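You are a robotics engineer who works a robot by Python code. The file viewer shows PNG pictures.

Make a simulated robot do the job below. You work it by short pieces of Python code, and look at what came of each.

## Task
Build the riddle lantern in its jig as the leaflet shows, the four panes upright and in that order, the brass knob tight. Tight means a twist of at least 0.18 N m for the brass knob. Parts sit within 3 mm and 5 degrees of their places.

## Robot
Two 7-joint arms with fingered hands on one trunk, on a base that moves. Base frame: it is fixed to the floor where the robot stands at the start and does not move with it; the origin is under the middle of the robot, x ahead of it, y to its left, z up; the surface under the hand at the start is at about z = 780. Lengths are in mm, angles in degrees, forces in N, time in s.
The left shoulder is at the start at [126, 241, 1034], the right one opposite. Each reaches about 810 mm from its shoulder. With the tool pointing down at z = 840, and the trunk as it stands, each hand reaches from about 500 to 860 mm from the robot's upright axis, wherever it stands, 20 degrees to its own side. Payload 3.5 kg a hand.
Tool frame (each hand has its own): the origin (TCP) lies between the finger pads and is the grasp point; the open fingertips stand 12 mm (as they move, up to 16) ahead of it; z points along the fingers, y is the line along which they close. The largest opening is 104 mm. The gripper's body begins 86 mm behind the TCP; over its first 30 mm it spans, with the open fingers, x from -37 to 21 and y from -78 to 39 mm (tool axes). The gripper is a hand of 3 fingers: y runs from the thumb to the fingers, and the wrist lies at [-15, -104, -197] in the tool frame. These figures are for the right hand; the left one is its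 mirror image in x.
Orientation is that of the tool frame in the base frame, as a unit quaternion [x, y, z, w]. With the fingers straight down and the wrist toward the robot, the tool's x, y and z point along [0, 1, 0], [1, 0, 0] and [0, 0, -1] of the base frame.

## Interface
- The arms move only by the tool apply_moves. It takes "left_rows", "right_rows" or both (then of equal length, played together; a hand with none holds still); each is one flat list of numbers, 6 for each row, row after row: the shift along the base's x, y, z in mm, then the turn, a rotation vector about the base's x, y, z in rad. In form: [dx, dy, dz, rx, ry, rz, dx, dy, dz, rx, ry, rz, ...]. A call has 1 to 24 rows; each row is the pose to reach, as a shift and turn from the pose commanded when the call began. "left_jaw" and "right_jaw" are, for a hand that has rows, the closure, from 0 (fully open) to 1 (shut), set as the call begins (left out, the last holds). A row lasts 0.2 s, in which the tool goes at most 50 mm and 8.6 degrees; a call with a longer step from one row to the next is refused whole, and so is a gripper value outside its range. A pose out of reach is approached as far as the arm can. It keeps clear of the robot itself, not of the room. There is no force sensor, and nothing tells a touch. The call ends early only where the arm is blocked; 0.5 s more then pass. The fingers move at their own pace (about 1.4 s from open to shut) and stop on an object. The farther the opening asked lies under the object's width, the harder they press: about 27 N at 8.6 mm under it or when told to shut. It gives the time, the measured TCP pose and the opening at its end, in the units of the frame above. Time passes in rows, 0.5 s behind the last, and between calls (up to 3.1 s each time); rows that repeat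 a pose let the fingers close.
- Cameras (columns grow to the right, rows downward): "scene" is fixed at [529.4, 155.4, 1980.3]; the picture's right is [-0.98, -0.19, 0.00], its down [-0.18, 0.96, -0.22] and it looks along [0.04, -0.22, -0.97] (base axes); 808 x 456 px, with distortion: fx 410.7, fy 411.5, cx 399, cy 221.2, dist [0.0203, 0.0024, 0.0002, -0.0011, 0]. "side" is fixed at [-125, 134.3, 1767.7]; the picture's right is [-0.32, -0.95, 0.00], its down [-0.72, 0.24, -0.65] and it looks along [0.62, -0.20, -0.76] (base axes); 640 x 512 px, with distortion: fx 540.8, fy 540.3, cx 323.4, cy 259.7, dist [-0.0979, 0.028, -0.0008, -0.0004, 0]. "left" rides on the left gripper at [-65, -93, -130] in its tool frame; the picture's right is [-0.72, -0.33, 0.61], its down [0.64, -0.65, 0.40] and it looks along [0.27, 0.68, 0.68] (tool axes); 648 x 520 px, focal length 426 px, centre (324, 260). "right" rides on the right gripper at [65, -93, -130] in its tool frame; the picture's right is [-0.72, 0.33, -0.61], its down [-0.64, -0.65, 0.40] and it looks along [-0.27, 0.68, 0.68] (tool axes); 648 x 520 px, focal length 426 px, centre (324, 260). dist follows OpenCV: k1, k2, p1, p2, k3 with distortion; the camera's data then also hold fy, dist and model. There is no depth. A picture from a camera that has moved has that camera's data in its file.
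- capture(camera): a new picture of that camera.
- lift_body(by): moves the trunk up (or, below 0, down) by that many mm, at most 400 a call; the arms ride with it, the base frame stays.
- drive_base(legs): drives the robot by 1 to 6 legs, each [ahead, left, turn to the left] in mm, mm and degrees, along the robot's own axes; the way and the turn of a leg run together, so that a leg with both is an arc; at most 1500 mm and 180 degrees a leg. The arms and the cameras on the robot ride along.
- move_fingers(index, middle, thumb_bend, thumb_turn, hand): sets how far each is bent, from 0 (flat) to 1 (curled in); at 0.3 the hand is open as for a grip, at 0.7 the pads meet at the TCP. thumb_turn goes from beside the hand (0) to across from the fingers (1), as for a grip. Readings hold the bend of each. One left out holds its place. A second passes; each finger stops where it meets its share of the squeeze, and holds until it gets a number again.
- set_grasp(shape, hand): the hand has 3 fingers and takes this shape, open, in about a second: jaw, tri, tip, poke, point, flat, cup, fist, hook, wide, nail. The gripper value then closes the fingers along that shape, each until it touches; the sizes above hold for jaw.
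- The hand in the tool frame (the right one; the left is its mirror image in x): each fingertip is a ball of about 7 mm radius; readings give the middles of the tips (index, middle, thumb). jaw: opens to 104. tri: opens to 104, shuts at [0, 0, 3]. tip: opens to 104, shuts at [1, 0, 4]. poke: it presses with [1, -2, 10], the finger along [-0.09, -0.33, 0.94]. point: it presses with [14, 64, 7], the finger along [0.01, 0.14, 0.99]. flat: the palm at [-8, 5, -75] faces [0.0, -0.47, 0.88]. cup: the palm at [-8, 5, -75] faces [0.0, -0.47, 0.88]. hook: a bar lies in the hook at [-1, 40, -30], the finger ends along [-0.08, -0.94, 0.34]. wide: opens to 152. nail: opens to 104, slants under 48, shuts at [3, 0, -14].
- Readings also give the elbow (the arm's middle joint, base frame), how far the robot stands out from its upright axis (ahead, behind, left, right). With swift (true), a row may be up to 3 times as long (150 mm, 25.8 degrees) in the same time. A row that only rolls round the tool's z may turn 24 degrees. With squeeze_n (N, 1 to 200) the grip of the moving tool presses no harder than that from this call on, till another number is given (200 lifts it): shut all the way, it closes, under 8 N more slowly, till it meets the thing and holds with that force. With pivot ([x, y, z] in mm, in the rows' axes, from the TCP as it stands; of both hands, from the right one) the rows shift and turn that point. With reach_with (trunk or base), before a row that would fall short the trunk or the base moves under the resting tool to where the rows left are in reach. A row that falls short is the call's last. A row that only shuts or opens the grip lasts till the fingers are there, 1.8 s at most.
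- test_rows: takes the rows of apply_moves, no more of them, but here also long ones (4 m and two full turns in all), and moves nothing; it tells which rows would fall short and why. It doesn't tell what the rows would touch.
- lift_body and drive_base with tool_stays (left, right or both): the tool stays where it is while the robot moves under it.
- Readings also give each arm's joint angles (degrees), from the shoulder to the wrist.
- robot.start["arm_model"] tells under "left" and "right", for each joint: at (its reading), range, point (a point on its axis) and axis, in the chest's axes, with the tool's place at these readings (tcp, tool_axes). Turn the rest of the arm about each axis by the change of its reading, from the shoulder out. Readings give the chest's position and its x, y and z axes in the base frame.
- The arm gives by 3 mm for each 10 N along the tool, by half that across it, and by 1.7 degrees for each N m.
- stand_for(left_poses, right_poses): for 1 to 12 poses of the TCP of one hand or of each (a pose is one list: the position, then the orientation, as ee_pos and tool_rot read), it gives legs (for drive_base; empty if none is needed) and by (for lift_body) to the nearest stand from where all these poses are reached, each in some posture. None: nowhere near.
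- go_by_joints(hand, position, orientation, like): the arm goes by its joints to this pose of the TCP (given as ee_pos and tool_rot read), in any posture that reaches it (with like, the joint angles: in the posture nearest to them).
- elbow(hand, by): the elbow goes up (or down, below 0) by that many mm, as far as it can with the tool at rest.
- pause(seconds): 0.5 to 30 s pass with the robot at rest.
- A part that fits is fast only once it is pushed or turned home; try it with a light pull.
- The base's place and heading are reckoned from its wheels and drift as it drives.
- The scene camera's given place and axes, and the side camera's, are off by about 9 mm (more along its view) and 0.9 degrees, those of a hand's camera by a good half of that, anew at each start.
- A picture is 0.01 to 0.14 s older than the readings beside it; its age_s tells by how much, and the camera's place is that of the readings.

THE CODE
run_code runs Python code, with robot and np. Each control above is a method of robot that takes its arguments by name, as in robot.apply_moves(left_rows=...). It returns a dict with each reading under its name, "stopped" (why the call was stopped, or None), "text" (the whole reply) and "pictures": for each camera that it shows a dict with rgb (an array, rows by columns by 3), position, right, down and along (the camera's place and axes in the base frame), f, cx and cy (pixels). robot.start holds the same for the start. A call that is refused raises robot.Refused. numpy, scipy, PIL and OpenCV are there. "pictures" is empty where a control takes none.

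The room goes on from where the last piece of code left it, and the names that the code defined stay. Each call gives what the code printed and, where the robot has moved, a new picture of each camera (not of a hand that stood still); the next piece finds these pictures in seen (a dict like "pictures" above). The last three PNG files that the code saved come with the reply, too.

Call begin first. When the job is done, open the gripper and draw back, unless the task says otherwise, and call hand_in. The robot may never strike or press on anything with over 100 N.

Request:
begin()

```text
The code runs in /workdir/runs/start0.
clock: 0.0
left_ee_pos: [461.2, 103.7, 1217.8]
left_tool_rot: [0.707, 0.707, 0.001, 0.0]
left_finger_gap: 103.6
left_shape: jaw
left_bend: [0.3, 0.3, 0.3, 0.97]
left_fingertips: [[-6.6, 57.6, 3.1], [10.8, 59.0, 3.6], [-0.2, -59.3, 1.5]]
left_joint angles: [151.1, 23.4, -67.8, 86.6, 95.3, -115.2, 65.6]
left_elbow: [325.3, 335.2, 1243.1]
right_ee_pos: [475.5, -298.0, 1116.3]
right_tool_rot: [0.707, 0.707, 0.0, 0.0]
right_finger_gap: 103.3
right_shape: jaw
right_bend: [0.3, 0.3, 0.3, 0.97]
right_fingertips: [[6.9, 58.1, 2.9], [-10.8, 58.5, 4.1], [0.3, -58.7, 2.4]]
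right_joint angles: [125.0, 57.9, -50.3, 110.4, 88.2, -115.2, 48.5]
right_elbow: [290.1, -482.4, 1104.9]
trunk travel left (down, up): [-134.0, 620.0]
robot x, y, heading: [-1.9, -2.7, 0.1]
stands out: [551.0, 240.0, 409.0, 560.0]
chest position: [107.1, -0.5, 1039.9]
chest axes: [[0.9548, 0.0, -0.2972], [0.0, 1.0, 0.0], [0.2972, 0.0, 0.9548]]
at 0 s; pictures: scene, right, left, side
```

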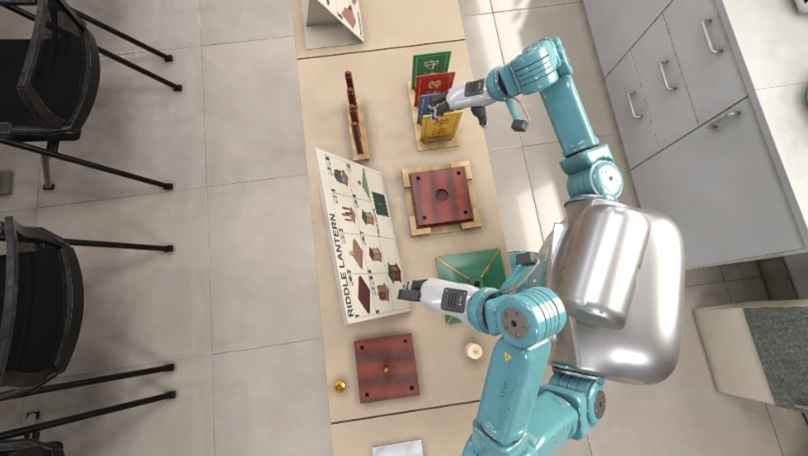

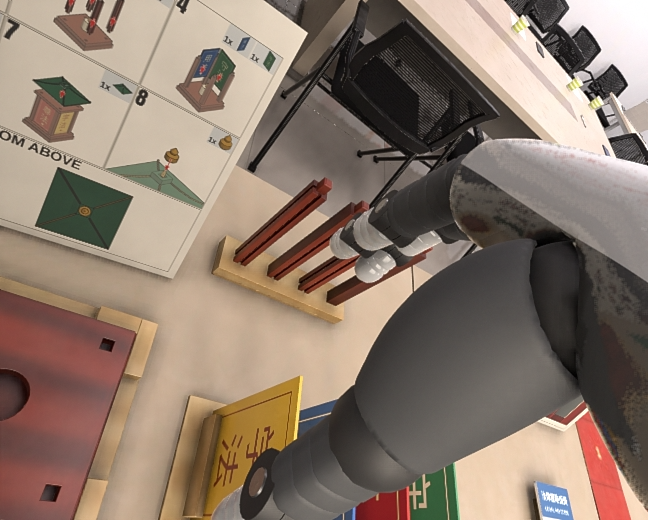

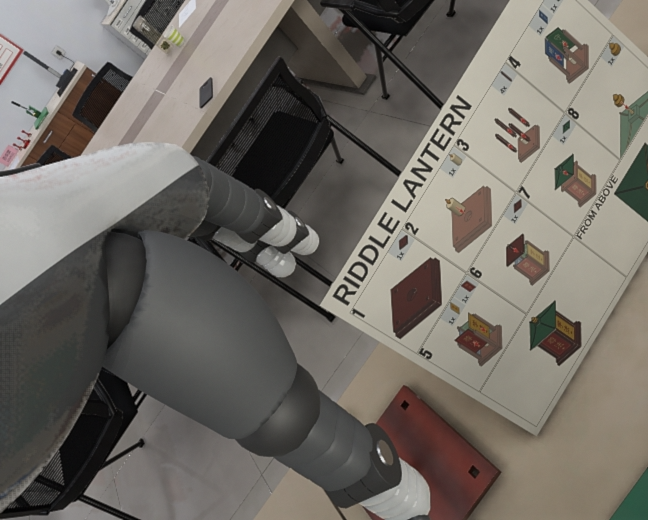

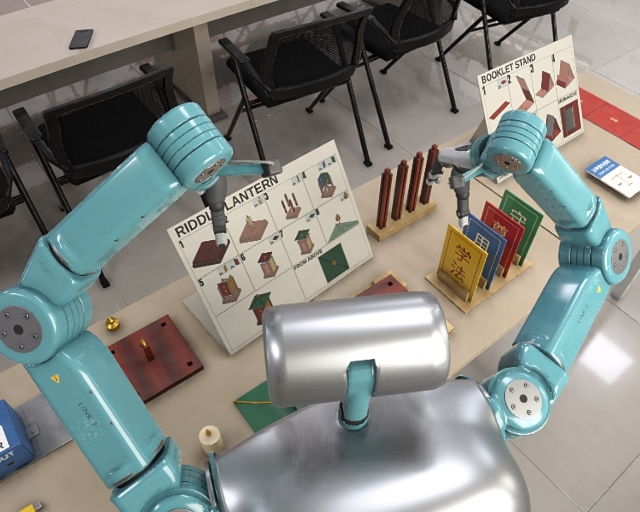

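```python
import numpy as np, cv2, os
from PIL import Image
print(robot.start.keys())
print(robot.start['text'] if 'text' in robot.start else '')
P=robot.start['pictures']
for k,v in P.items():
    print(k,{a:(b if a!='rgb' else b.shape) for a,b in v.items()})
print(robot.start['arm_model'])
def crop(img,x0,y0,x1,y1,s,name):
    im=Image.fromarray(img[y0:y1,x0:x1]).resize((int((x1-x0)*s),int((y1-y0)*s)),Image.LANCZOS)
    im.save(name)
crop(P['scene']['rgb'],290,30,550,430,3,'a.png')
crop(P['left']['rgb'],320,0,648,440,3,'b.png')
crop(P['side']['rgb'],80,120,560,470,2.5,'c.png')
```

```text
dict_keys(['stopped', 'text', 'clock', 'left_ee_pos', 'left_tool_rot', 'left_finger_gap', 'left_shape', 'left_bend', 'left_fingertips', 'left_joint angles', 'left_elbow', 'right_ee_pos', 'right_tool_rot', 'right_finger_gap', 'right_shape', 'right_bend', 'right_fingertips', 'right_joint angles', 'right_elbow', 'trunk travel left (down, up)', 'robot x, y, heading', 'stands out', 'chest position', 'chest axes', 'pictures', 'arm_model'])
clock: 0.0
left_ee_pos: [461.2, 103.7, 1217.8]
left_tool_rot: [0.707, 0.707, 0.001, 0.0]
left_finger_gap: 103.6
left_shape: jaw
left_bend: [0.3, 0.3, 0.3, 0.97]
left_fingertips: [[-6.6, 57.6, 3.1], [10.8, 59.0, 3.6], [-0.2, -59.3, 1.5]]
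left_joint angles: [151.1, 23.4, -67.8, 86.6, 95.3, -115.2, 65.6]
left_elbow: [325.3, 335.2, 1243.1]
right_ee_pos: [475.5, -298.0, 1116.3]
right_tool_rot: [0.707, 0.707, 0.0, 0.0]
right_finger_gap: 103.3
right_shape: jaw
right_bend: [0.3, 0.3, 0.3, 0.97]
right_fingertips: [[6.9, 58.1, 2.9], [-10.8, 58.5, 4.1], [0.3, -58.7, 2.4]]
right_joint angles: [125.0, 57.9, -50.3, 110.4, 88.2, -115.2, 48.5]
right_elbow: [290.1, -482.4, 1104.9]
trunk travel left (down, up): [-134.0, 620.0]
robot x, y, heading: [-1.9, -2.7, 0.1]
stands out: [551.0, 240.0, 409.0, 560.0]
chest position: [107.1, -0.5, 1039.9]
chest axes: [[0.9548, 0.0, -0.2972], [0.0, 1.0, 0.0], [0.2972, 0.0, 0.9548]]
scene {'position': array([ 529.4,  155.4, 1980.3]), 'right': array([-0.9826, -0.1857,  0.    ]), 'down': array([-0.181 ,  0.9578, -0.2231]), 'along': array([ 0.0414, -0.2192, -0.9748]), 'f': 410.7, 'cx': 399.0, 'cy': 221.2, 'fy': 411.5, 'dist': array([ 0.0203,  0.0024,  0.0002, -0.0011,  0.    ]), 'model': 'radial', 'age_s': 0.027, 'rgb': (456, 808, 3)}
right {'position': array([ 381. , -232.6, 1246.3]), 'right': array([ 0.3286, -0.7189,  0.6125]), 'down': array([-0.6513, -0.6421, -0.4042]), 'along': array([ 0.6839, -0.2662, -0.6793]), 'f': 425.8, 'cx': 324.0, 'cy': 260.0, 'age_s': 0.045, 'rgb': (520, 648, 3)}
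left {'position': array([ 369. ,   39.4, 1347.6]), 'right': array([-0.3255, -0.7191, -0.614 ]), 'down': array([-0.6525,  0.6408, -0.4045]), 'along': array([ 0.6843,  0.269 , -0.6777]), 'f': 425.8, 'cx': 324.0, 'cy': 260.0, 'age_s': 0.045, 'rgb': (520, 648, 3)}
side {'position': array([-125. ,  134.3, 1767.7]), 'right': array([-0.316 , -0.9488,  0.    ]), 'down': array([-0.7224,  0.2406, -0.6483]), 'along': array([ 0.6151, -0.2048, -0.7614]), 'f': 540.8, 'cx': 323.4, 'cy': 259.7, 'fy': 540.3, 'dist': array([-0.0979,  0.028 , -0.0008, -0.0004,  0.    ]), 'model': 'radial', 'age_s': 0.035, 'rgb': (512, 640, 3)}
{'left': {'at': [151.1, 23.41, -67.76, 86.61, 95.31, -115.17, 65.63], 'range': [[-66.0, 170.0], [-23.0, 147.0], [-147.0, 147.0], [2.0, 144.0], [-164.0, 164.0], [-115.0, 115.0], [-172.0, 172.0]], 'point': [[20.0, 173.5, 0.0], [20.0, 240.5, 0.0], [60.1, 276.5, 72.7], [149.4, 335.9, 256.8], [151.0, 275.3, 328.1], [127.0, 119.2, 432.5], [171.6, 119.3, 400.4]], 'axis': [[0.0, -1.0, 0.0], [-0.8754, 0.0, 0.4833], [-0.4435, -0.3973, -0.8034], [0.883, -0.3473, -0.3157], [0.1271, 0.8244, -0.5515], [-0.5317, -0.4128, -0.7395], [-0.8119, -0.0001, 0.5838]], 'slides': [False, False, False, False, False, False, False], 'tcp': [285.3, 104.2, 275.2], 'tool_axes': [[-0.0002, 1.0, 0.0], [0.9549, 0.0002, 0.2971], [0.2971, 0.0001, -0.9549]]}, 'right': {'at': [125.04, 57.93, -50.28, 110.41, 88.17, -115.16, 48.51], 'range': [[-66.0, 170.0], [-23.0, 147.0], [-147.0, 147.0], [2.0, 144.0], [-164.0, 164.0], [-115.0, 115.0], [-172.0, 172.0]], 'point': [[20.0, -173.5, 0.0], [20.0, -240.5, 0.0], [59.3, -317.2, 27.6], [155.9, -484.4, 117.7], [169.7, -442.6, 200.4], [170.6, -314.2, 339.5], [215.3, -314.3, 307.4]], 'axis': [[0.0, -1.0, 0.0], [0.5741, 0.0, -0.8188], [0.4348, -0.8474, 0.3049], [-0.8849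, -0.3394, 0.3189], [0.0047, 0.6783, 0.7348], [0.4372, -0.6622, 0.6085], [0.812, -0.0002, -0.5837]], 'slides': [False, False, False, False, False, False, False], 'tcp': [329.0, -299.2, 182.2], 'tool_axes': [[0.0, 1.0, -0.0004], [0.9548, 0.0001, 0.2972], [0.2972, -0.0004, -0.9548]]}}
at 0 s; pictures: a.png, b.png, c.png
```

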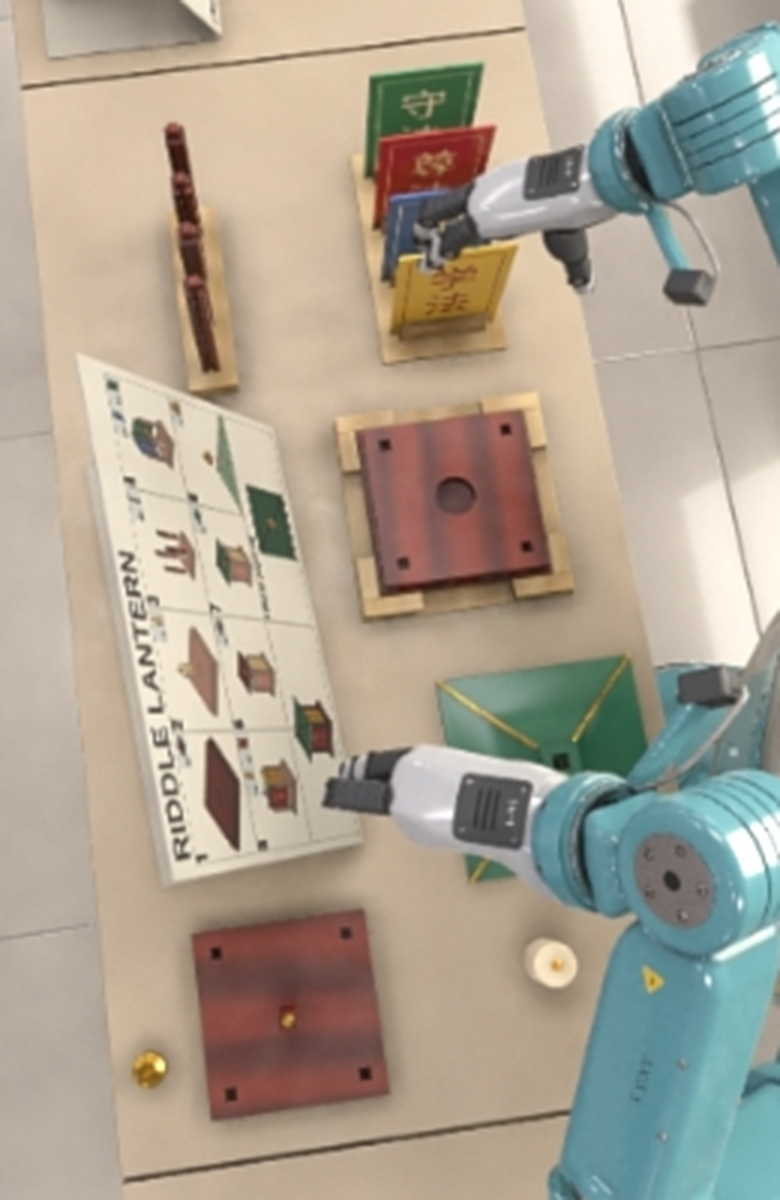

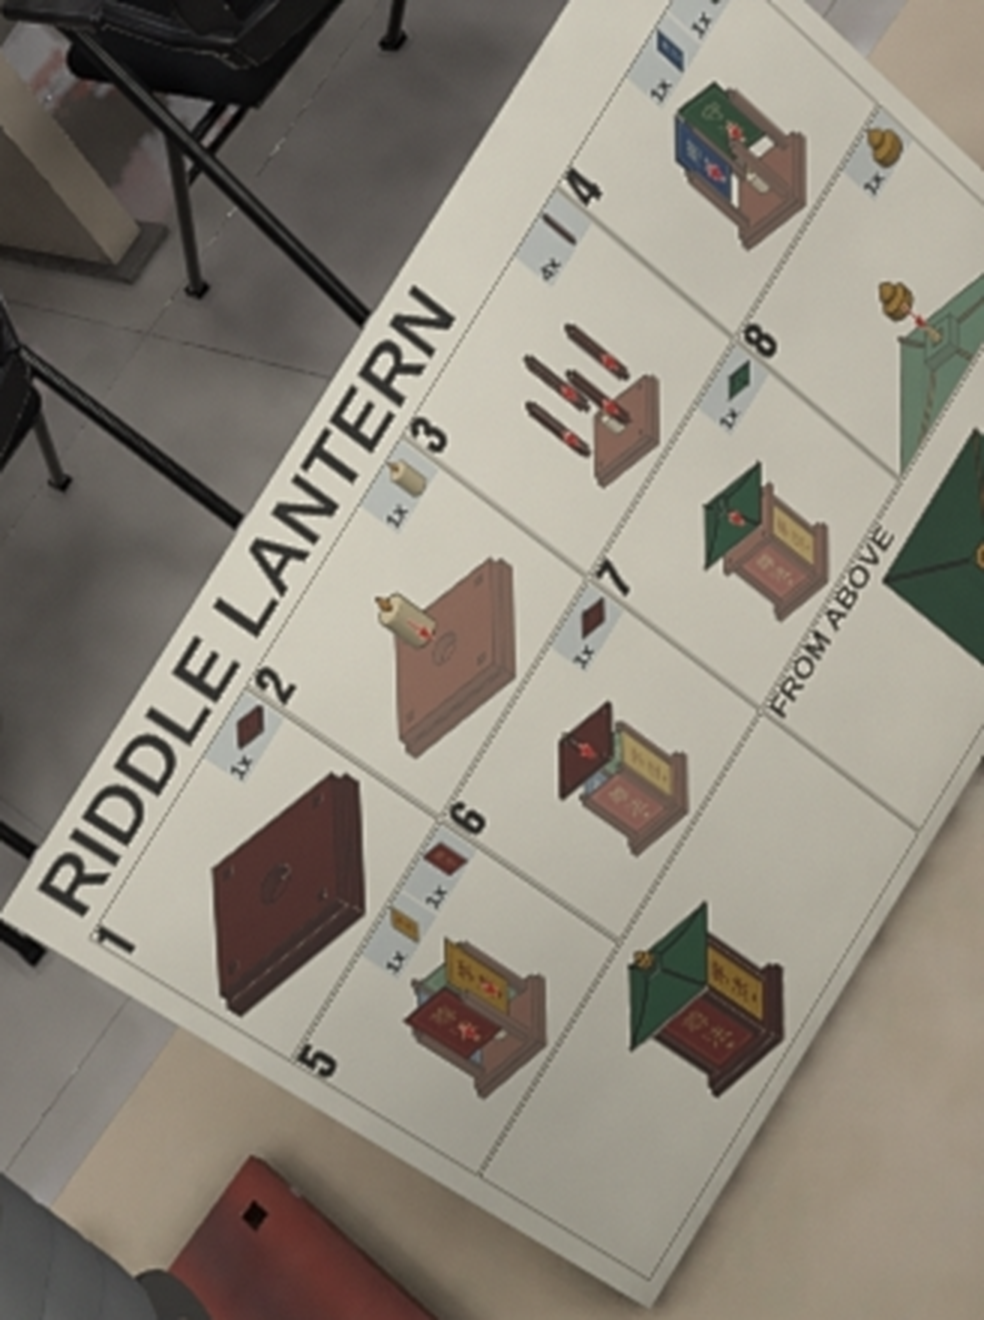

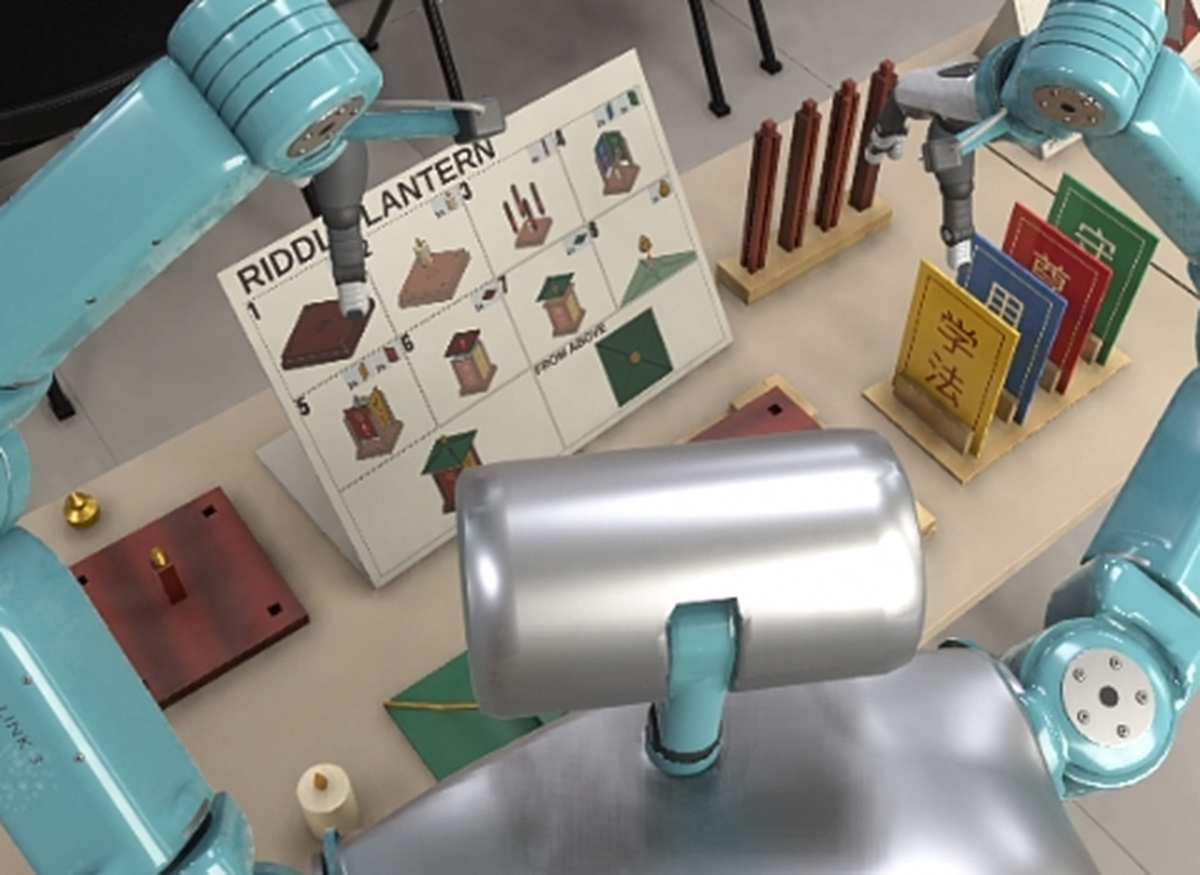

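```python
from scipy.spatial.transform import Rotation as Rot
from scipy.optimize import least_squares
from PIL import ImageDraw
np.set_printoptions(precision=2,suppress=True,linewidth=160)
def camR(c):
    R=np.array([c['right'],c['down'],c['along']],float)
    U,S,Vt=np.linalg.svd(R); return U@Vt
def Kof(c):
    return np.array([[c['f'],0,c['cx']],[0,c.get('fy',c['f']),c['cy']],[0,0,1.]])
def distof(c): return np.array(c.get('dist',np.zeros(5)),float)
def proj(c,X):
    X=np.atleast_2d(np.array(X,float))
    Xc=(X-c['position'])@camR(c).T
    uv,_=cv2.projectPoints(Xc.reshape(-1,1,3),np.zeros(3),np.zeros(3),Kof(c),distof(c))
    return uv.reshape(-1,2)
def ray(c,uv):
    uv=np.atleast_2d(np.array(uv,float))
    n=cv2.undistortPoints(uv.reshape(-1,1,2),Kof(c),distof(c)).reshape(-1,2)
    d=np.c_[n,np.ones(len(n))]@camR(c)
    return d/np.linalg.norm(d,axis=1)[:,None]
def onz(c,uv,z):
    d=ray(c,uv); t=(z-c['position'][2])/d[:,2]
    return c['position']+d*t[:,None]
def tri(obs):
    A=np.zeros((3,3));b=np.zeros(3)
    for c,uv in obs:
        d=ray(c,uv)[0]; M=np.eye(3)-np.outer(d,d); A+=M;b+=M@c['position']
    X=np.linalg.solve(A,b)
    return X,[np.round(proj(c,X)[0]-np.array(uv),1) for c,uv in obs]
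S=P['scene'];D=P['side'];R0=P['right'];L0=P['left']
def sc(u,v): return (290+u/3,30+v/3)
def sd(u,v): return (80+u/2.5,120+v/2.5)
for n,a,b in [('knob',sc(150,1069),sd(81,508)),('candle top',sc(553,965),sd(322,785)),('stud',sc(288,1020),sd(158,553)),('post1top',sc(195,283),sd(768,125)),('post4top',sc(174,130),sd(887,66)),('yel tl',sc(398,256),sd(921,262)),('yel tr',sc(516,245),sd(1020,333)),('green tl',sc(371,76),sd(1066,174)),('green tr',sc(484,63),sd(1159,237)),('leaf tl',sc(165,886),sd(218,273)),('leaf tr',sc(78,353),sd(634,49)),('leaf bl',sc(363,845),sd(376,588)),('leaf br',sc(273,426),sd(733,343)),('basehole',sc(384,443),sd(775,409)),('tophole',sc(215,953),sd(209,511)),('tophole2',sc(346,932),sd(275,609)),('roofcorner',sc(437,683),sd(385,706))]:
    print(n,*tri([(S,a),(D,b)]))
print(onz(S,[sc(384,443),sc(505,429),sc(527,546),sc(403,563),sc(455,494)],810))
print(onz(S,[sc(437,683),sc(628,655),sc(470,882)],785))
print(onz(S,[sc(525,28),sc(640,640),sc(20,85),sc(125,1180)],780))
```

```text
knob [654.07 372.23 768.3 ] [array([-0. ,  0.1]), array([ 0.2, -0. ])]
candle top [311.35 210.64 815.9 ] [array([ 0., -0.]), array([-0.1,  0. ])]
stud [537.   298.82 835.73] [array([-0. ,  0.1]), array([ 0.1, -0. ])]
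post1top [ 738.4  -310.59  960.5 ] [array([-0.3,  1.1]), array([ 1.2, -0.6])]
post4top [ 790.35 -458.97  954.93] [array([-0.3,  1.2]), array([ 1.2, -0.6])]
yel tl [ 565.8  -387.5   924.76] [array([-0.4,  1.5]), array([ 1.8, -0.9])]
yel tr [ 459.46 -419.8   931.56] [array([-0. ,  0.1]), array([ 0.1, -0. ])]
green tl [ 623.67 -567.54  927.31] [array([-0.3,  1.1]), array([ 1.2, -0.6])]
green tr [ 519.14 -598.13  933.49] [array([-0.3,  0.8]), array([ 0.9, -0.5])]
leaf tl [ 645.27  196.42 1021.74] [array([ 0.2, -1.2]), array([-1.4,  0.3])]
leaf tr [ 808.07 -203.27 1021.55] [array([-0.2,  1.1]), array([ 1.1, -0.5])]
leaf bl [497.15 137.54 759.89] [array([ 0. , -0.3]), array([-0.4,  0.1])]
leaf br [ 667.26 -263.63  748.95] [array([-0.3,  1.1]), array([ 1.3, -0.6])]
basehole [ 548.45 -253.55  790.28] [array([-0.2,  0.9]), array([ 1.1, -0.4])]
tophole [616.56 261.96 766.32] [array([-0. ,  0.1]), array([ 0.2, -0. ])]
tophole2 [498.71 221.25 767.77] [array([-0.1,  0.4]), array([ 0.5, -0.2])]
roofcorner [425.71  62.22 750.66] [array([ 3.6, 32.6]), array([ 39. , -26.4])]
[[ 547.97 -249.54  810.  ]
 [ 431.53 -286.49  810.  ]
 [ 391.79 -171.35  810.  ]
 [ 508.17 -131.97  810.  ]
 [ 469.69 -210.49  810.  ]]
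[[454.46 -25.99 785.  ]
 [275.2  -87.96 785.  ]
 [392.86 153.3  785.  ]]
[[ 479.55 -762.91  780.  ]
 [ 264.48 -106.    780.  ]
 [1011.36 -589.63  780.  ]
 [ 654.43  463.97  780.  ]]
at 0 s; pictures: none, as the robot has not moved
```

```python
import time
print([m for m in dir(robot) if not m.startswith('_')])
def rectify(c,O,ex,ey,w,h,s,interp=cv2.INTER_CUBIC):
    # image of plane O+a*ex+b*ey, a in 0..w (right), b in 0..h (down), s px/mm
    a,b=np.meshgrid(np.arange(int(w*s))/s,np.arange(int(h*s))/s)
    X=np.array(O)+a.reshape(-1,1)*np.array(ex)+b.reshape(-1,1)*np.array(ey)
    Xc=(X-c['position'])@camR(c).T
    x=Xc[:,0]/Xc[:,2];y=Xc[:,1]/Xc[:,2]
    k1,k2,p1,p2,k3=distof(c); r2=x*x+y*y; f=1+k1*r2+k2*r2*r2+k3*r2**3
    xd=x*f+2*p1*x*y+p2*(r2+2*x*x); yd=y*f+p1*(r2+2*y*y)+2*p2*x*y
    K=Kof(c)
    u=(K[0,0]*xd+K[0,2]).reshape(a.shape).astype(np.float32);v=(K[1,1]*yd+K[1,2]).reshape(a.shape).astype(np.float32)
    return cv2.remap(c['rgb'],u,v,interp)
tl=np.array([645.27,196.42,1021.74]);tr=np.array([808.07,-203.27,1021.55]);bl=np.array([497.15,137.54,757])
ex=(tr-tl)/np.linalg.norm(tr-tl);ey=(bl-tl)/np.linalg.norm(bl-tl)
Image.fromarray(rectify(L0,tl-20*ex-20*ey,ex,ey,480,350,3)).save('a.png')
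Image.fromarray(rectify(R0,tl-20*ex-20*ey,ex,ey,480,350,3)).save('b.png')
```

```text
['Refused', 'start']
at 0 s; pictures: a.png, b.png
```

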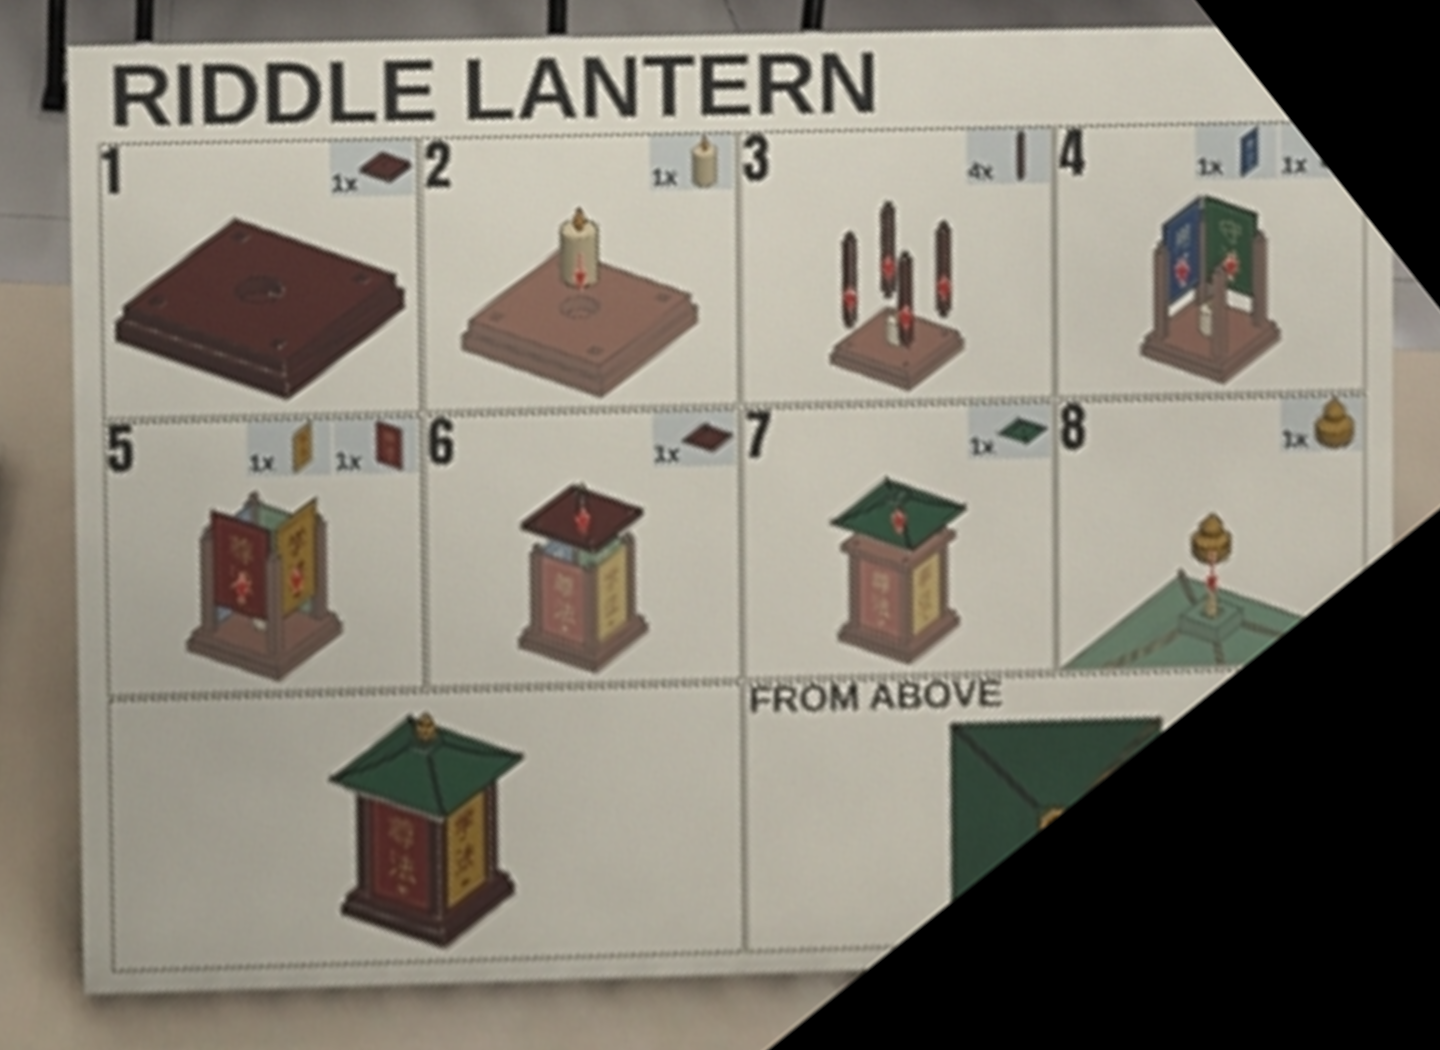

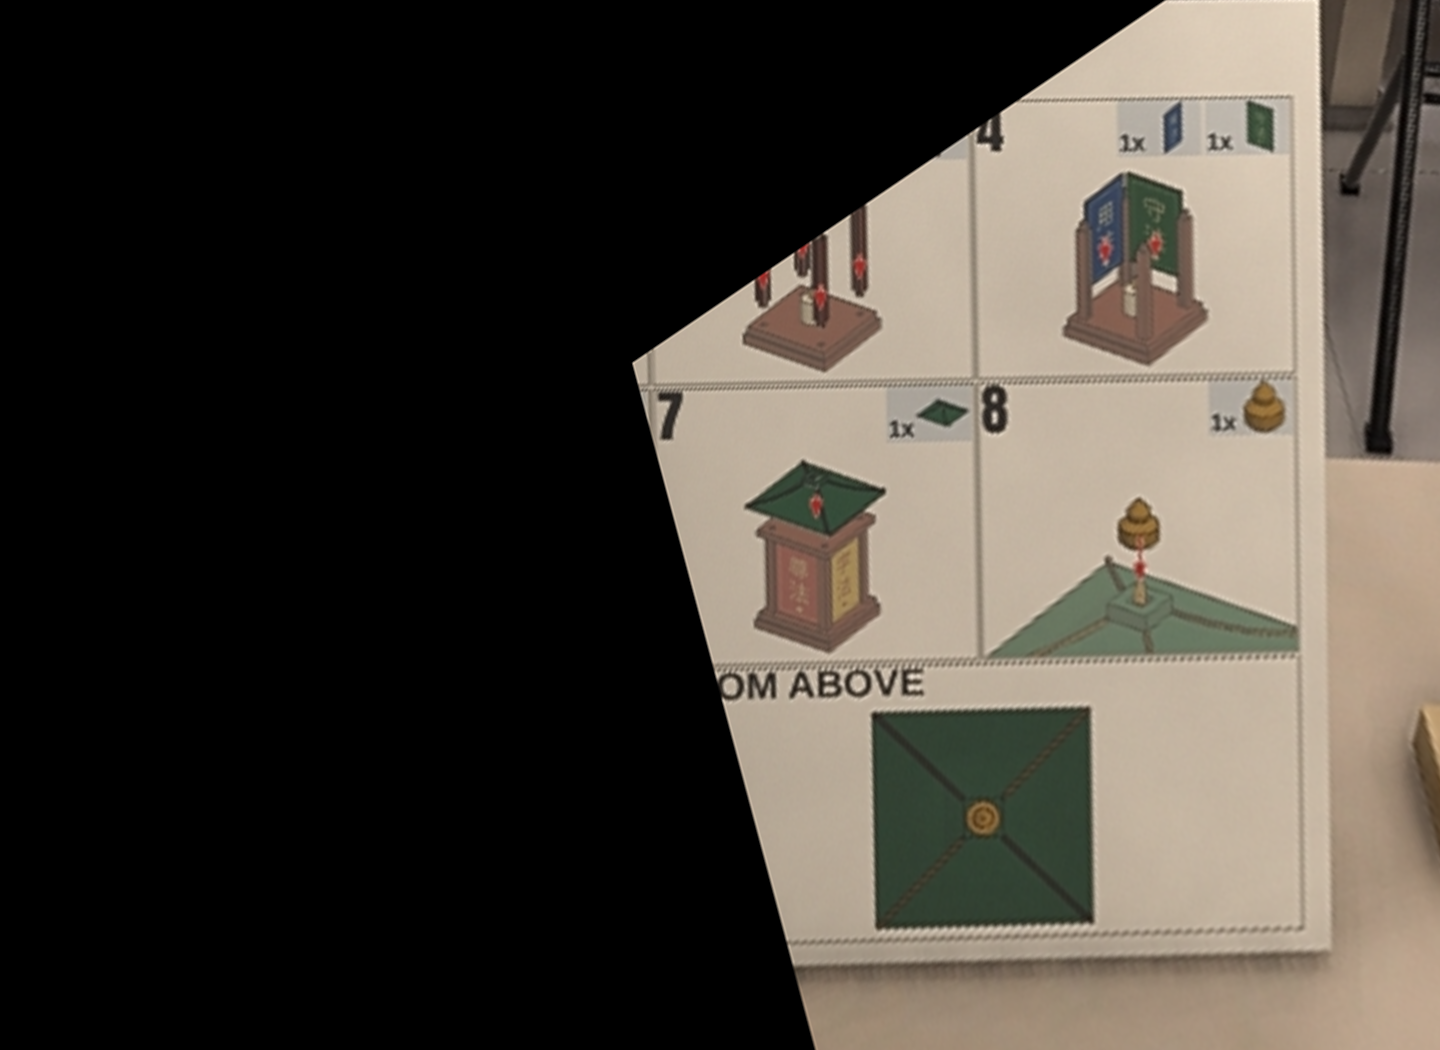

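```python
print(onz(S,[(585,5),(600,75),(618,140),(640,205),(690,285),(760,268),(697,308),(718,385),(745,405),(808,400)],0))
print(onz(S,[(694,0),(725,45),(750,95),(790,190),(808,230)],850))
print(onz(S,[(697,308),(718,385),(745,405),(737,310)],450))
AM=robot.start['arm_model']
def fk(hand,q,allpts=False):
    m=AM[hand]; R=np.eye(3);t=np.zeros(3);pts=[]
    for i in range(7):
        a=np.array(m['axis'][i],float);a/=np.linalg.norm(a);p=np.array(m['point'][i],float)
        pts.append(R@p+t)
        Ri=Rot.from_rotvec(a*np.radians(q[i]-m['at'][i])).as_matrix()
        t=R@(p-Ri@p)+t; R=R@Ri
    T=np.array(m['tool_axes'],float).T
    if allpts: return R@np.array(m['tcp'])+t,R@T,np.array(pts)
    return R@np.array(m['tcp'])+t,R@T
st=robot.start
Cp=np.array(st['chest position']);Ca=np.array(st['chest axes']).T
for h in ['left','right']:
    p,Rm,pts=fk(h,st[h+'_joint angles'],True); print(Cp+Ca@p,st[h+'_ee_pos']); print(Ca@Rm); print((Ca@pts.T).T+Cp)
    print(fk(h,[0,0,0,0,0,0,0],True))
crop(S['rgb'],440,0,808,456,2.5,'a.png')
```

```text
[[ -176.08 -1693.29     0.  ]
 [ -294.7  -1276.27     0.  ]
 [ -416.06  -920.46     0.  ]
 [ -546.91  -593.14     0.  ]
 [ -798.26  -242.31     0.  ]
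 [-1115.75  -385.34     0.  ]
 [ -832.56  -140.94     0.  ]
 [ -929.2    181.64     0.  ]
 [-1043.65   242.22     0.  ]
 [-1307.88   166.88     0.  ]]
[[-207.56 -976.45  850.  ]
 [-306.14 -830.86  850.  ]
 [-381.74 -672.88  850.  ]
 [-491.29 -392.72  850.  ]
 [-536.03 -284.16  850.  ]]
[[-523.07  -73.6   450.  ]
 [-597.75  175.68  450.  ]
 [-686.2   222.49  450.  ]
 [-661.46  -93.62  450.  ]]
[ 461.39  103.84 1217.7 ] [461.2, 103.7, 1217.8]
[[-0.  1. -0.]
 [ 1.  0.  0.]
 [ 0. -0. -1.]]
[[ 126.2   173.   1033.96]
 [ 126.2   240.   1033.96]
 [ 186.09  275.99 1091.46]
 [ 326.1   335.34 1240.69]
 [ 348.86  274.72 1308.26]
 [ 357.07  118.58 1415.  ]
 [ 390.1   118.74 1371.08]]
(array([ -15.34,  225.43, -800.36]), array([[-0. ,  0.8, -0.6],
       [ 1. ,  0. ,  0. ],
       [ 0. , -0.6, -0.8]]), array([[  20.  ,  173.5 ,    0.  ],
       [  20.  ,  240.5 ,    0.  ],
       [  20.03,  240.55,  -90.49],
       [  48.8 ,  240.44, -301.61],
       [  20.1 ,  240.49, -390.68],
       [  20.03,  240.51, -580.01],
       [  19.93,  240.53, -634.96]]))
[ 475.34 -299.6  1115.68] [475.5, -298.0, 1116.3]
[[-0.  1. -0.]
 [ 1.  0. -0.]
 [-0. -0. -1.]]
[[ 126.2  -174.   1033.96]
 [ 126.2  -241.   1033.96]
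 [ 171.97 -317.67 1048.61]
 [ 291.11 -484.8  1105.86]
 [ 328.93 -442.97 1180.68]
 [ 371.23 -314.53 1313.15]
 [ 404.28 -314.64 1269.16]]
(array([ -15.4 , -225.29, -800.55]), array([[ 0. ,  0.8, -0.6],
       [ 1. ,  0. ,  0. ],
       [ 0. , -0.6, -0.8]]), array([[  20.  , -173.5 ,    0.  ],
       [  20.  , -240.5 ,    0.  ],
       [  20.03, -240.53,  -90.49],
       [  48.7 , -240.49, -301.64],
       [  20.  , -240.45, -390.82],
       [  19.97, -240.42, -580.13],
       [  19.91, -240.48, -635.16]]))
at 0 s; pictures: a.png
```

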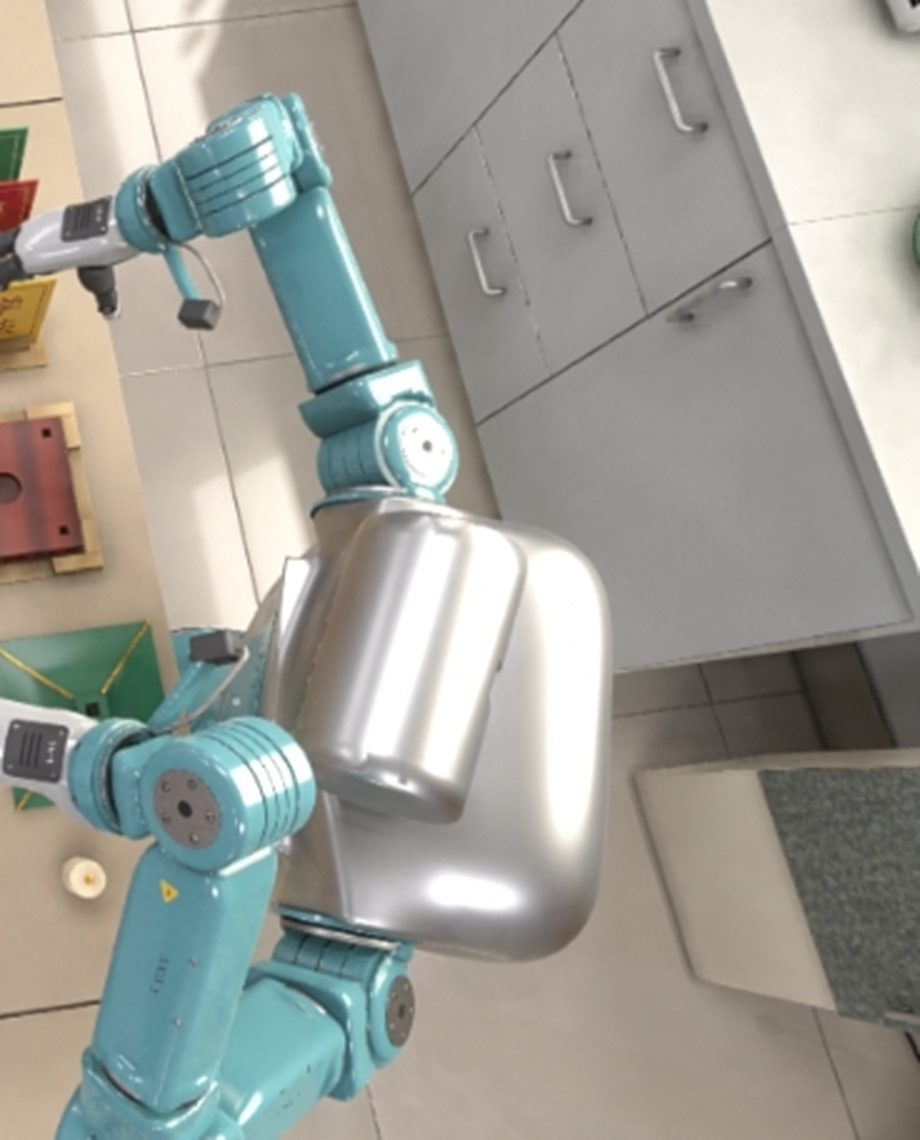

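```python
LAST=dict(robot.start)
LOG=[]
def upd(r):
    global LAST
    for k,v in r.items():
        if k!='pictures': LAST[k]=v
    if r.get('stopped'): print('STOPPED:',r['stopped'])
    return r
def pose(h):
    return np.array(LAST[h+'_ee_pos'],float),Rot.from_quat(LAST[h+'_tool_rot']).as_matrix()
def status(hs=('left','right')):
    for h in hs:
        print(h,LAST[h+'_ee_pos'],LAST[h+'_tool_rot'],'gap',LAST[h+'_finger_gap'],'q',LAST[h+'_joint angles'],'elb',LAST[h+'_elbow'])
    print('base',LAST['robot x, y, heading'],'chest',LAST['chest position'],LAST['chest axes'][0],'out',LAST['stands out'],'travel',LAST['trunk travel left (down, up)'],'t',LAST['clock'])
r=upd(robot.lift_body(by=120)); print(r['text'])
r=upd(robot.lift_body(by=130)); status()
r=robot.capture(camera='right'); print(r['text'],r.keys())
```

```text
clock: 2.0
left_ee_pos: [462.5, 102.7, 1336.7]
left_tool_rot: [0.706, 0.708, -0.001, -0.001]
left_finger_gap: 103.6
left_shape: jaw
left_bend: [0.3, 0.3, 0.3, 0.97]
left_fingertips: [[-6.6, 57.6, 3.1], [10.8, 59.0, 3.6], [-0.2, -59.3, 1.5]]
left_joint angles: [138.0, 20.1, -65.3, 79.0, 86.4, -115.1, 58.5]
left_elbow: [300.4, 320.7, 1346.7]
right_ee_pos: [475.7, -298.0, 1235.5]
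right_tool_rot: [0.707, 0.707, -0.002, -0.002]
right_finger_gap: 103.3
right_shape: jaw
right_bend: [0.3, 0.3, 0.3, 0.97]
right_fingertips: [[6.9, 58.1, 2.9], [-10.8, 58.5, 4.1], [0.3, -58.7, 2.4]]
right_joint angles: [111.7, 51.9, -47.0, 102.5, 79.2, -115.3, 42.5]
right_elbow: [274.9, -464.8, 1217.8]
trunk travel left (down, up): [-254.0, 500.0]
robot x, y, heading: [-1.8, -2.7, 0.1]
stands out: [552.0, 240.0, 395.0, 542.0]
chest position: [60.8, 0.0, 1160.8]
chest axes: [[0.9858, 0.0, -0.1678], [0.0, 1.0, 0.0001], [0.1678, -0.0001, 0.9858]]
left [461.2, 103.7, 1467.1] [0.707, 0.707, -0.002, -0.002] gap 103.6 q [128.3, 16.5, -61.6, 71.7, 78.2, -115.4, 51.9] elb [282.4, 301.9, 1466.4]
right [476.4, -299.6, 1366.0] [0.707, 0.707, -0.001, -0.001] gap 103.3 q [102.7, 46.7, -44.0, 95.4, 71.6, -115.1, 36.9] elb [260.8, -444.5, 1342.7]
base [-1.9, -2.7, 0.1] chest [26.1, -0.3, 1289.2] [0.9975, 0.0, -0.0706] out [553.0, 240.0, 379.0, 524.0] travel [-384.0, 370.0] t 4.1
taken dict_keys(['stopped', 'text', 'taken', 'pictures'])
at 4 s; pictures: scene, right, left, side
```

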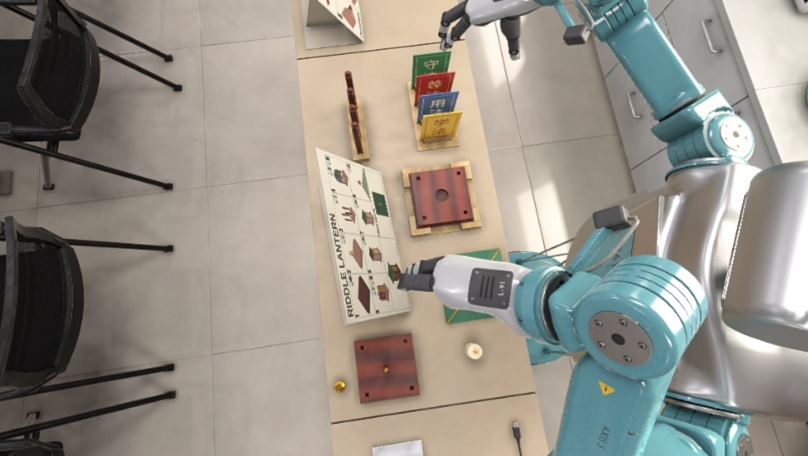

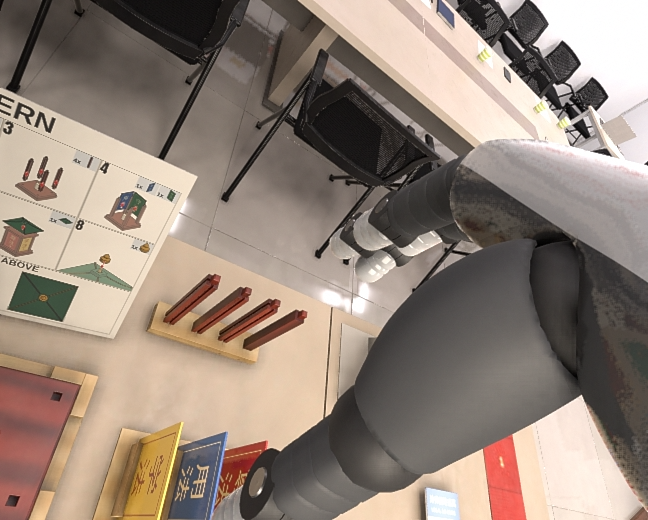

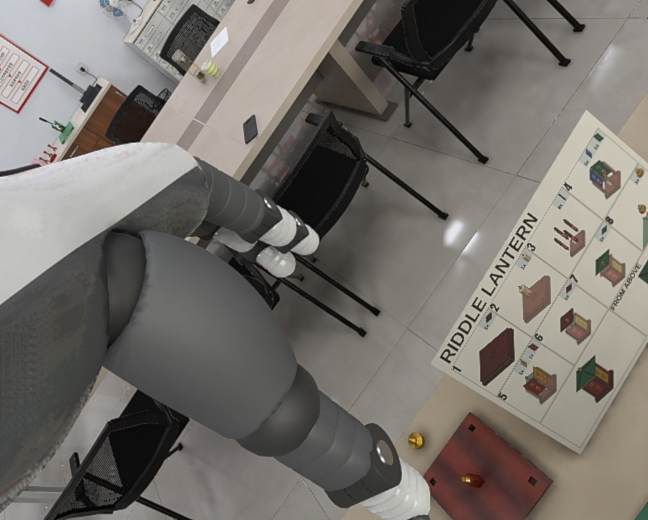

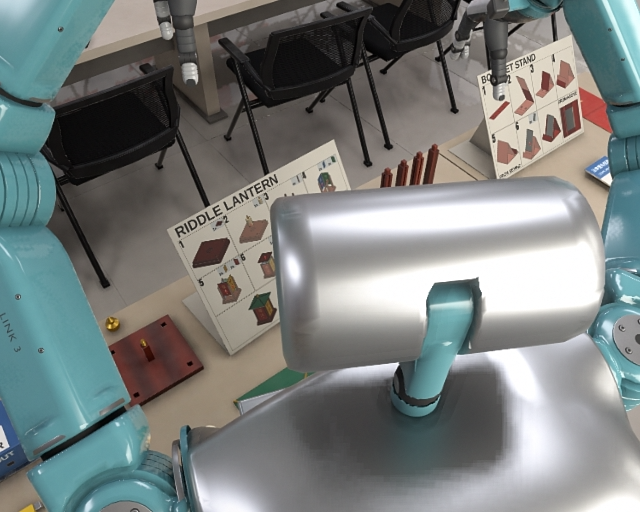

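```python
TH=np.radians(18.6)
def Rz(a): return Rot.from_euler('z',a,degrees=True).as_matrix()
def Rx(a): return Rot.from_euler('x',a,degrees=True).as_matrix()
def Ry(a): return Rot.from_euler('y',a,degrees=True).as_matrix()
DOWN=np.array([[0,1,0],[1,0,0],[0,0,-1.]]).T
def rodr(a,th):
    K=np.array([[0,-a[2],a[1]],[a[2],0,-a[0]],[-a[1],a[0],0]]); return np.eye(3)+np.sin(th)*K+(1-np.cos(th))*K@K
AXS={h:np.array([np.array(a)/np.linalg.norm(a) for a in AM[h]['axis']]) for h in AM}
PTS={h:np.array(AM[h]['point'],float) for h in AM}
def fkJ(h,q):
    m=AM[h];R=np.eye(3);t=np.zeros(3);pts=[];ax=[]
    for i in range(7):
        a=AXS[h][i];p=PTS[h][i]
        pts.append(R@p+t);ax.append(R@a)
        Ri=rodr(a,np.radians(q[i]-m['at'][i])); t=R@(p-Ri@p)+t;R=R@Ri
    p=R@np.array(m['tcp'])+t;Rm=R@np.array(m['tool_axes'],float).T
    pts=np.array(pts);ax=np.array(ax)
    J=np.r_[np.cross(ax,p-pts).T,200*ax.T]
    return p,Rm,J,pts
RNG=np.array(AM['right']['range'])
def ik(h,p,Rm,Cp,Ca,q0=None,it=120):
    pc=Ca.T@(np.array(p)-Cp);Rc=Ca.T@Rm
    q=np.array(q0 if q0 is not None else [60,35,-30,90,50,-80,20],float)
    mid=RNG.mean(1);half=(RNG[:,1]-RNG[:,0])/2
    for k in range(it):
        pp,RR,J,pts=fkJ(h,q)
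        e=np.r_[pc-pp,200*Rot.from_matrix(Rc@RR.T).as_rotvec()]
        n=np.linalg.norm(e)
        if n>80:e*=80/n
        Ji=J.T@np.linalg.inv(J@J.T+100*np.eye(6))
        g=-((q-mid)/half)**7*0.08
        dq=Ji@e+((np.eye(7)-Ji@J)@g if k<it-15 else 0)
        q=np.clip(q+np.degrees(dq),RNG[:,0],RNG[:,1])
    marg=np.min(np.minimum(q-RNG[:,0],RNG[:,1]-q))
    return q,n,marg,(Ca@pts.T).T+Cp
def chest_at(xb,yb,hd,lift):
    L=[0,120,250,400];cx=np.interp(lift,L,[109,62.6,28,5]);cz=np.interp(lift,L,[1039.9,1160.8,1289.2,1439]);pit=np.interp(lift,L,[17.3,9.66,4.05,0])
    return np.array([xb,yb,0])+Rz(hd)@np.array([cx,0,cz]),Rz(hd)@Ry(pit)
# table-frame analysis: robot at (ub,vb) facing +u
t0=time.time()
for ub,vb,lift in [(-60,-349,250),(-120,-349,200),(-120,-349,300)]:
    Cp_,Ca_=chest_at(ub,vb,0,lift); print('stand',ub,vb,lift)
    for n,p in [('FR lo',(318,-410,940)),('FL lo',(318,-288,940)),('BL lo',(440,-288,940)),('F hi',(318,-349,1130)),('B hi',(440,-349,1130)),('post1',(601,-529,930)),('post4',(601,-687,930)),('yel',(356,-545,910)),('grn',(356,-735,910))]:
        out=[]
        for yaw in [-90,-45,0,45,90,135,180]:
            q,e,m,_=ik('right',p,Rz(yaw)@DOWN,Cp_,Ca_)
            out.append('%4d:%s'%(yaw,('%3d'%m if e<2 else '  x')))
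        print(' ',n.ljust(6),' '.join(out))
print(time.time()-t0)
```

```text
stand -60 -349 250
  FR lo   -90:  x  -45:  4    0: 12   45: 19   90: 34  135: 31  180: 20
  FL lo   -90:  x  -45:  x    0:  9   45: 32   90: 37  135: 28  180:  9
  BL lo   -90:  x  -45:  6    0: 22   45: 30   90: 26  135:  x  180:  x
  F hi    -90:  4  -45: 17    0: 19   45: 17   90: 32  135: 26  180: 11
  B hi    -90:  3  -45: 19    0: 24   45: 35   90: 34  135: 14  180:  x
  post1   -90:  x  -45: 24    0: 38   45: 30   90:  x  135:  x  180:  x
  post4   -90:  x  -45: 41    0: 50   45:  x   90:  x  135:  x  180:  x
  yel     -90:  2  -45:  4    0: 19   45: 27   90: 42  135: 26  180: 17
  grn     -90:  3  -45: 25    0: 28   45: 45   90: 33  135: 17  180: 11
stand -120 -349 200
  FR lo   -90:  x  -45:  1    0: 15   45: 24   90: 40  135: 27  180: 14
  FL lo   -90:  x  -45:  x    0: 13   45: 36   90: 35  135: 24  180:  x
  BL lo   -90:  x  -45:  2    0: 20   45: 28   90: 20  135:  x  180:  x
  F hi    -90:  7  -45: 20    0: 28   45: 29   90: 34  135: 20  180:  0
  B hi    -90:  x  -45: 16    0: 25   45: 34   90: 29  135:  x  180:  x
  post1   -90:  x  -45:  x    0: 31   45:  x   90:  x  135:  x  180:  x
  post4   -90:  x  -45:  x    0: 25   45:  x   90:  x  135:  x  180:  x
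  yel     -90:  0  -45:  2    0: 23   45: 33   90: 37  135: 22  180: 11
  grn     -90:  7  -45: 22    0: 32   45: 50   90: 27  135: 11  180:  4
stand -120 -349 300
  FR lo   -90:  x  -45:  8    0: 28   45: 39   90: 46  135: 29  180: 13
  FL lo   -90:  x  -45:  6    0: 23   45: 33   90: 31  135: 12  180:  x
  BL lo   -90:  x  -45:  x    0: 15   45: 22   90:  x  135:  x  180:  x
  F hi    -90:  8  -45: 19    0: 22   45: 31   90: 37  135: 24  180:  4
  B hi    -90:  x  -45: 11    0: 25   45: 36   90: 28  135:  x  180:  x
  post1   -90:  x  -45:  x    0:  x   45:  x   90:  x  135:  x  180:  x
  post4   -90:  x  -45:  x    0:  x   45:  x   90:  x  135:  x  180:  x
  yel     -90:  6  -45: 17    0: 40   45: 50   90: 42  135: 22  180:  x
  grn     -90:  9  -45: 34    0: 48   45: 58   90: 30  135:  x  180:  x
10.214076280593872
at 4 s; pictures: none, as the robot has not moved
```

```python
r=upd(robot.drive_base(legs=[[-62,-21,0],[0,0,18.6],[0,-345,0]])); status()
```

```text
left [451.8, -101.9, 1467.9] [0.582, 0.813, 0.0, -0.003] gap 103.6 q [128.4, 16.4, -61.6, 71.5, 78.1, -115.4, 51.9] elb [219.3, 31.9, 1466.7]
right [596.7, -478.0, 1366.7] [0.581, 0.814, -0.001, -0.002] gap 103.3 q [102.8, 46.7, -43.9, 95.5, 71.8, -115.2, 36.9] elb [440.9, -685.8, 1342.7]
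base [46.1, -345.3, 19.0] chest [73.5, -341.6, 1289.6] [0.9434, 0.3241, -0.0702] out [551.0, 240.0, 375.0, 527.0] travel [-384.0, 370.0] t 7.8
at 8 s; pictures: scene, right, left, side
```

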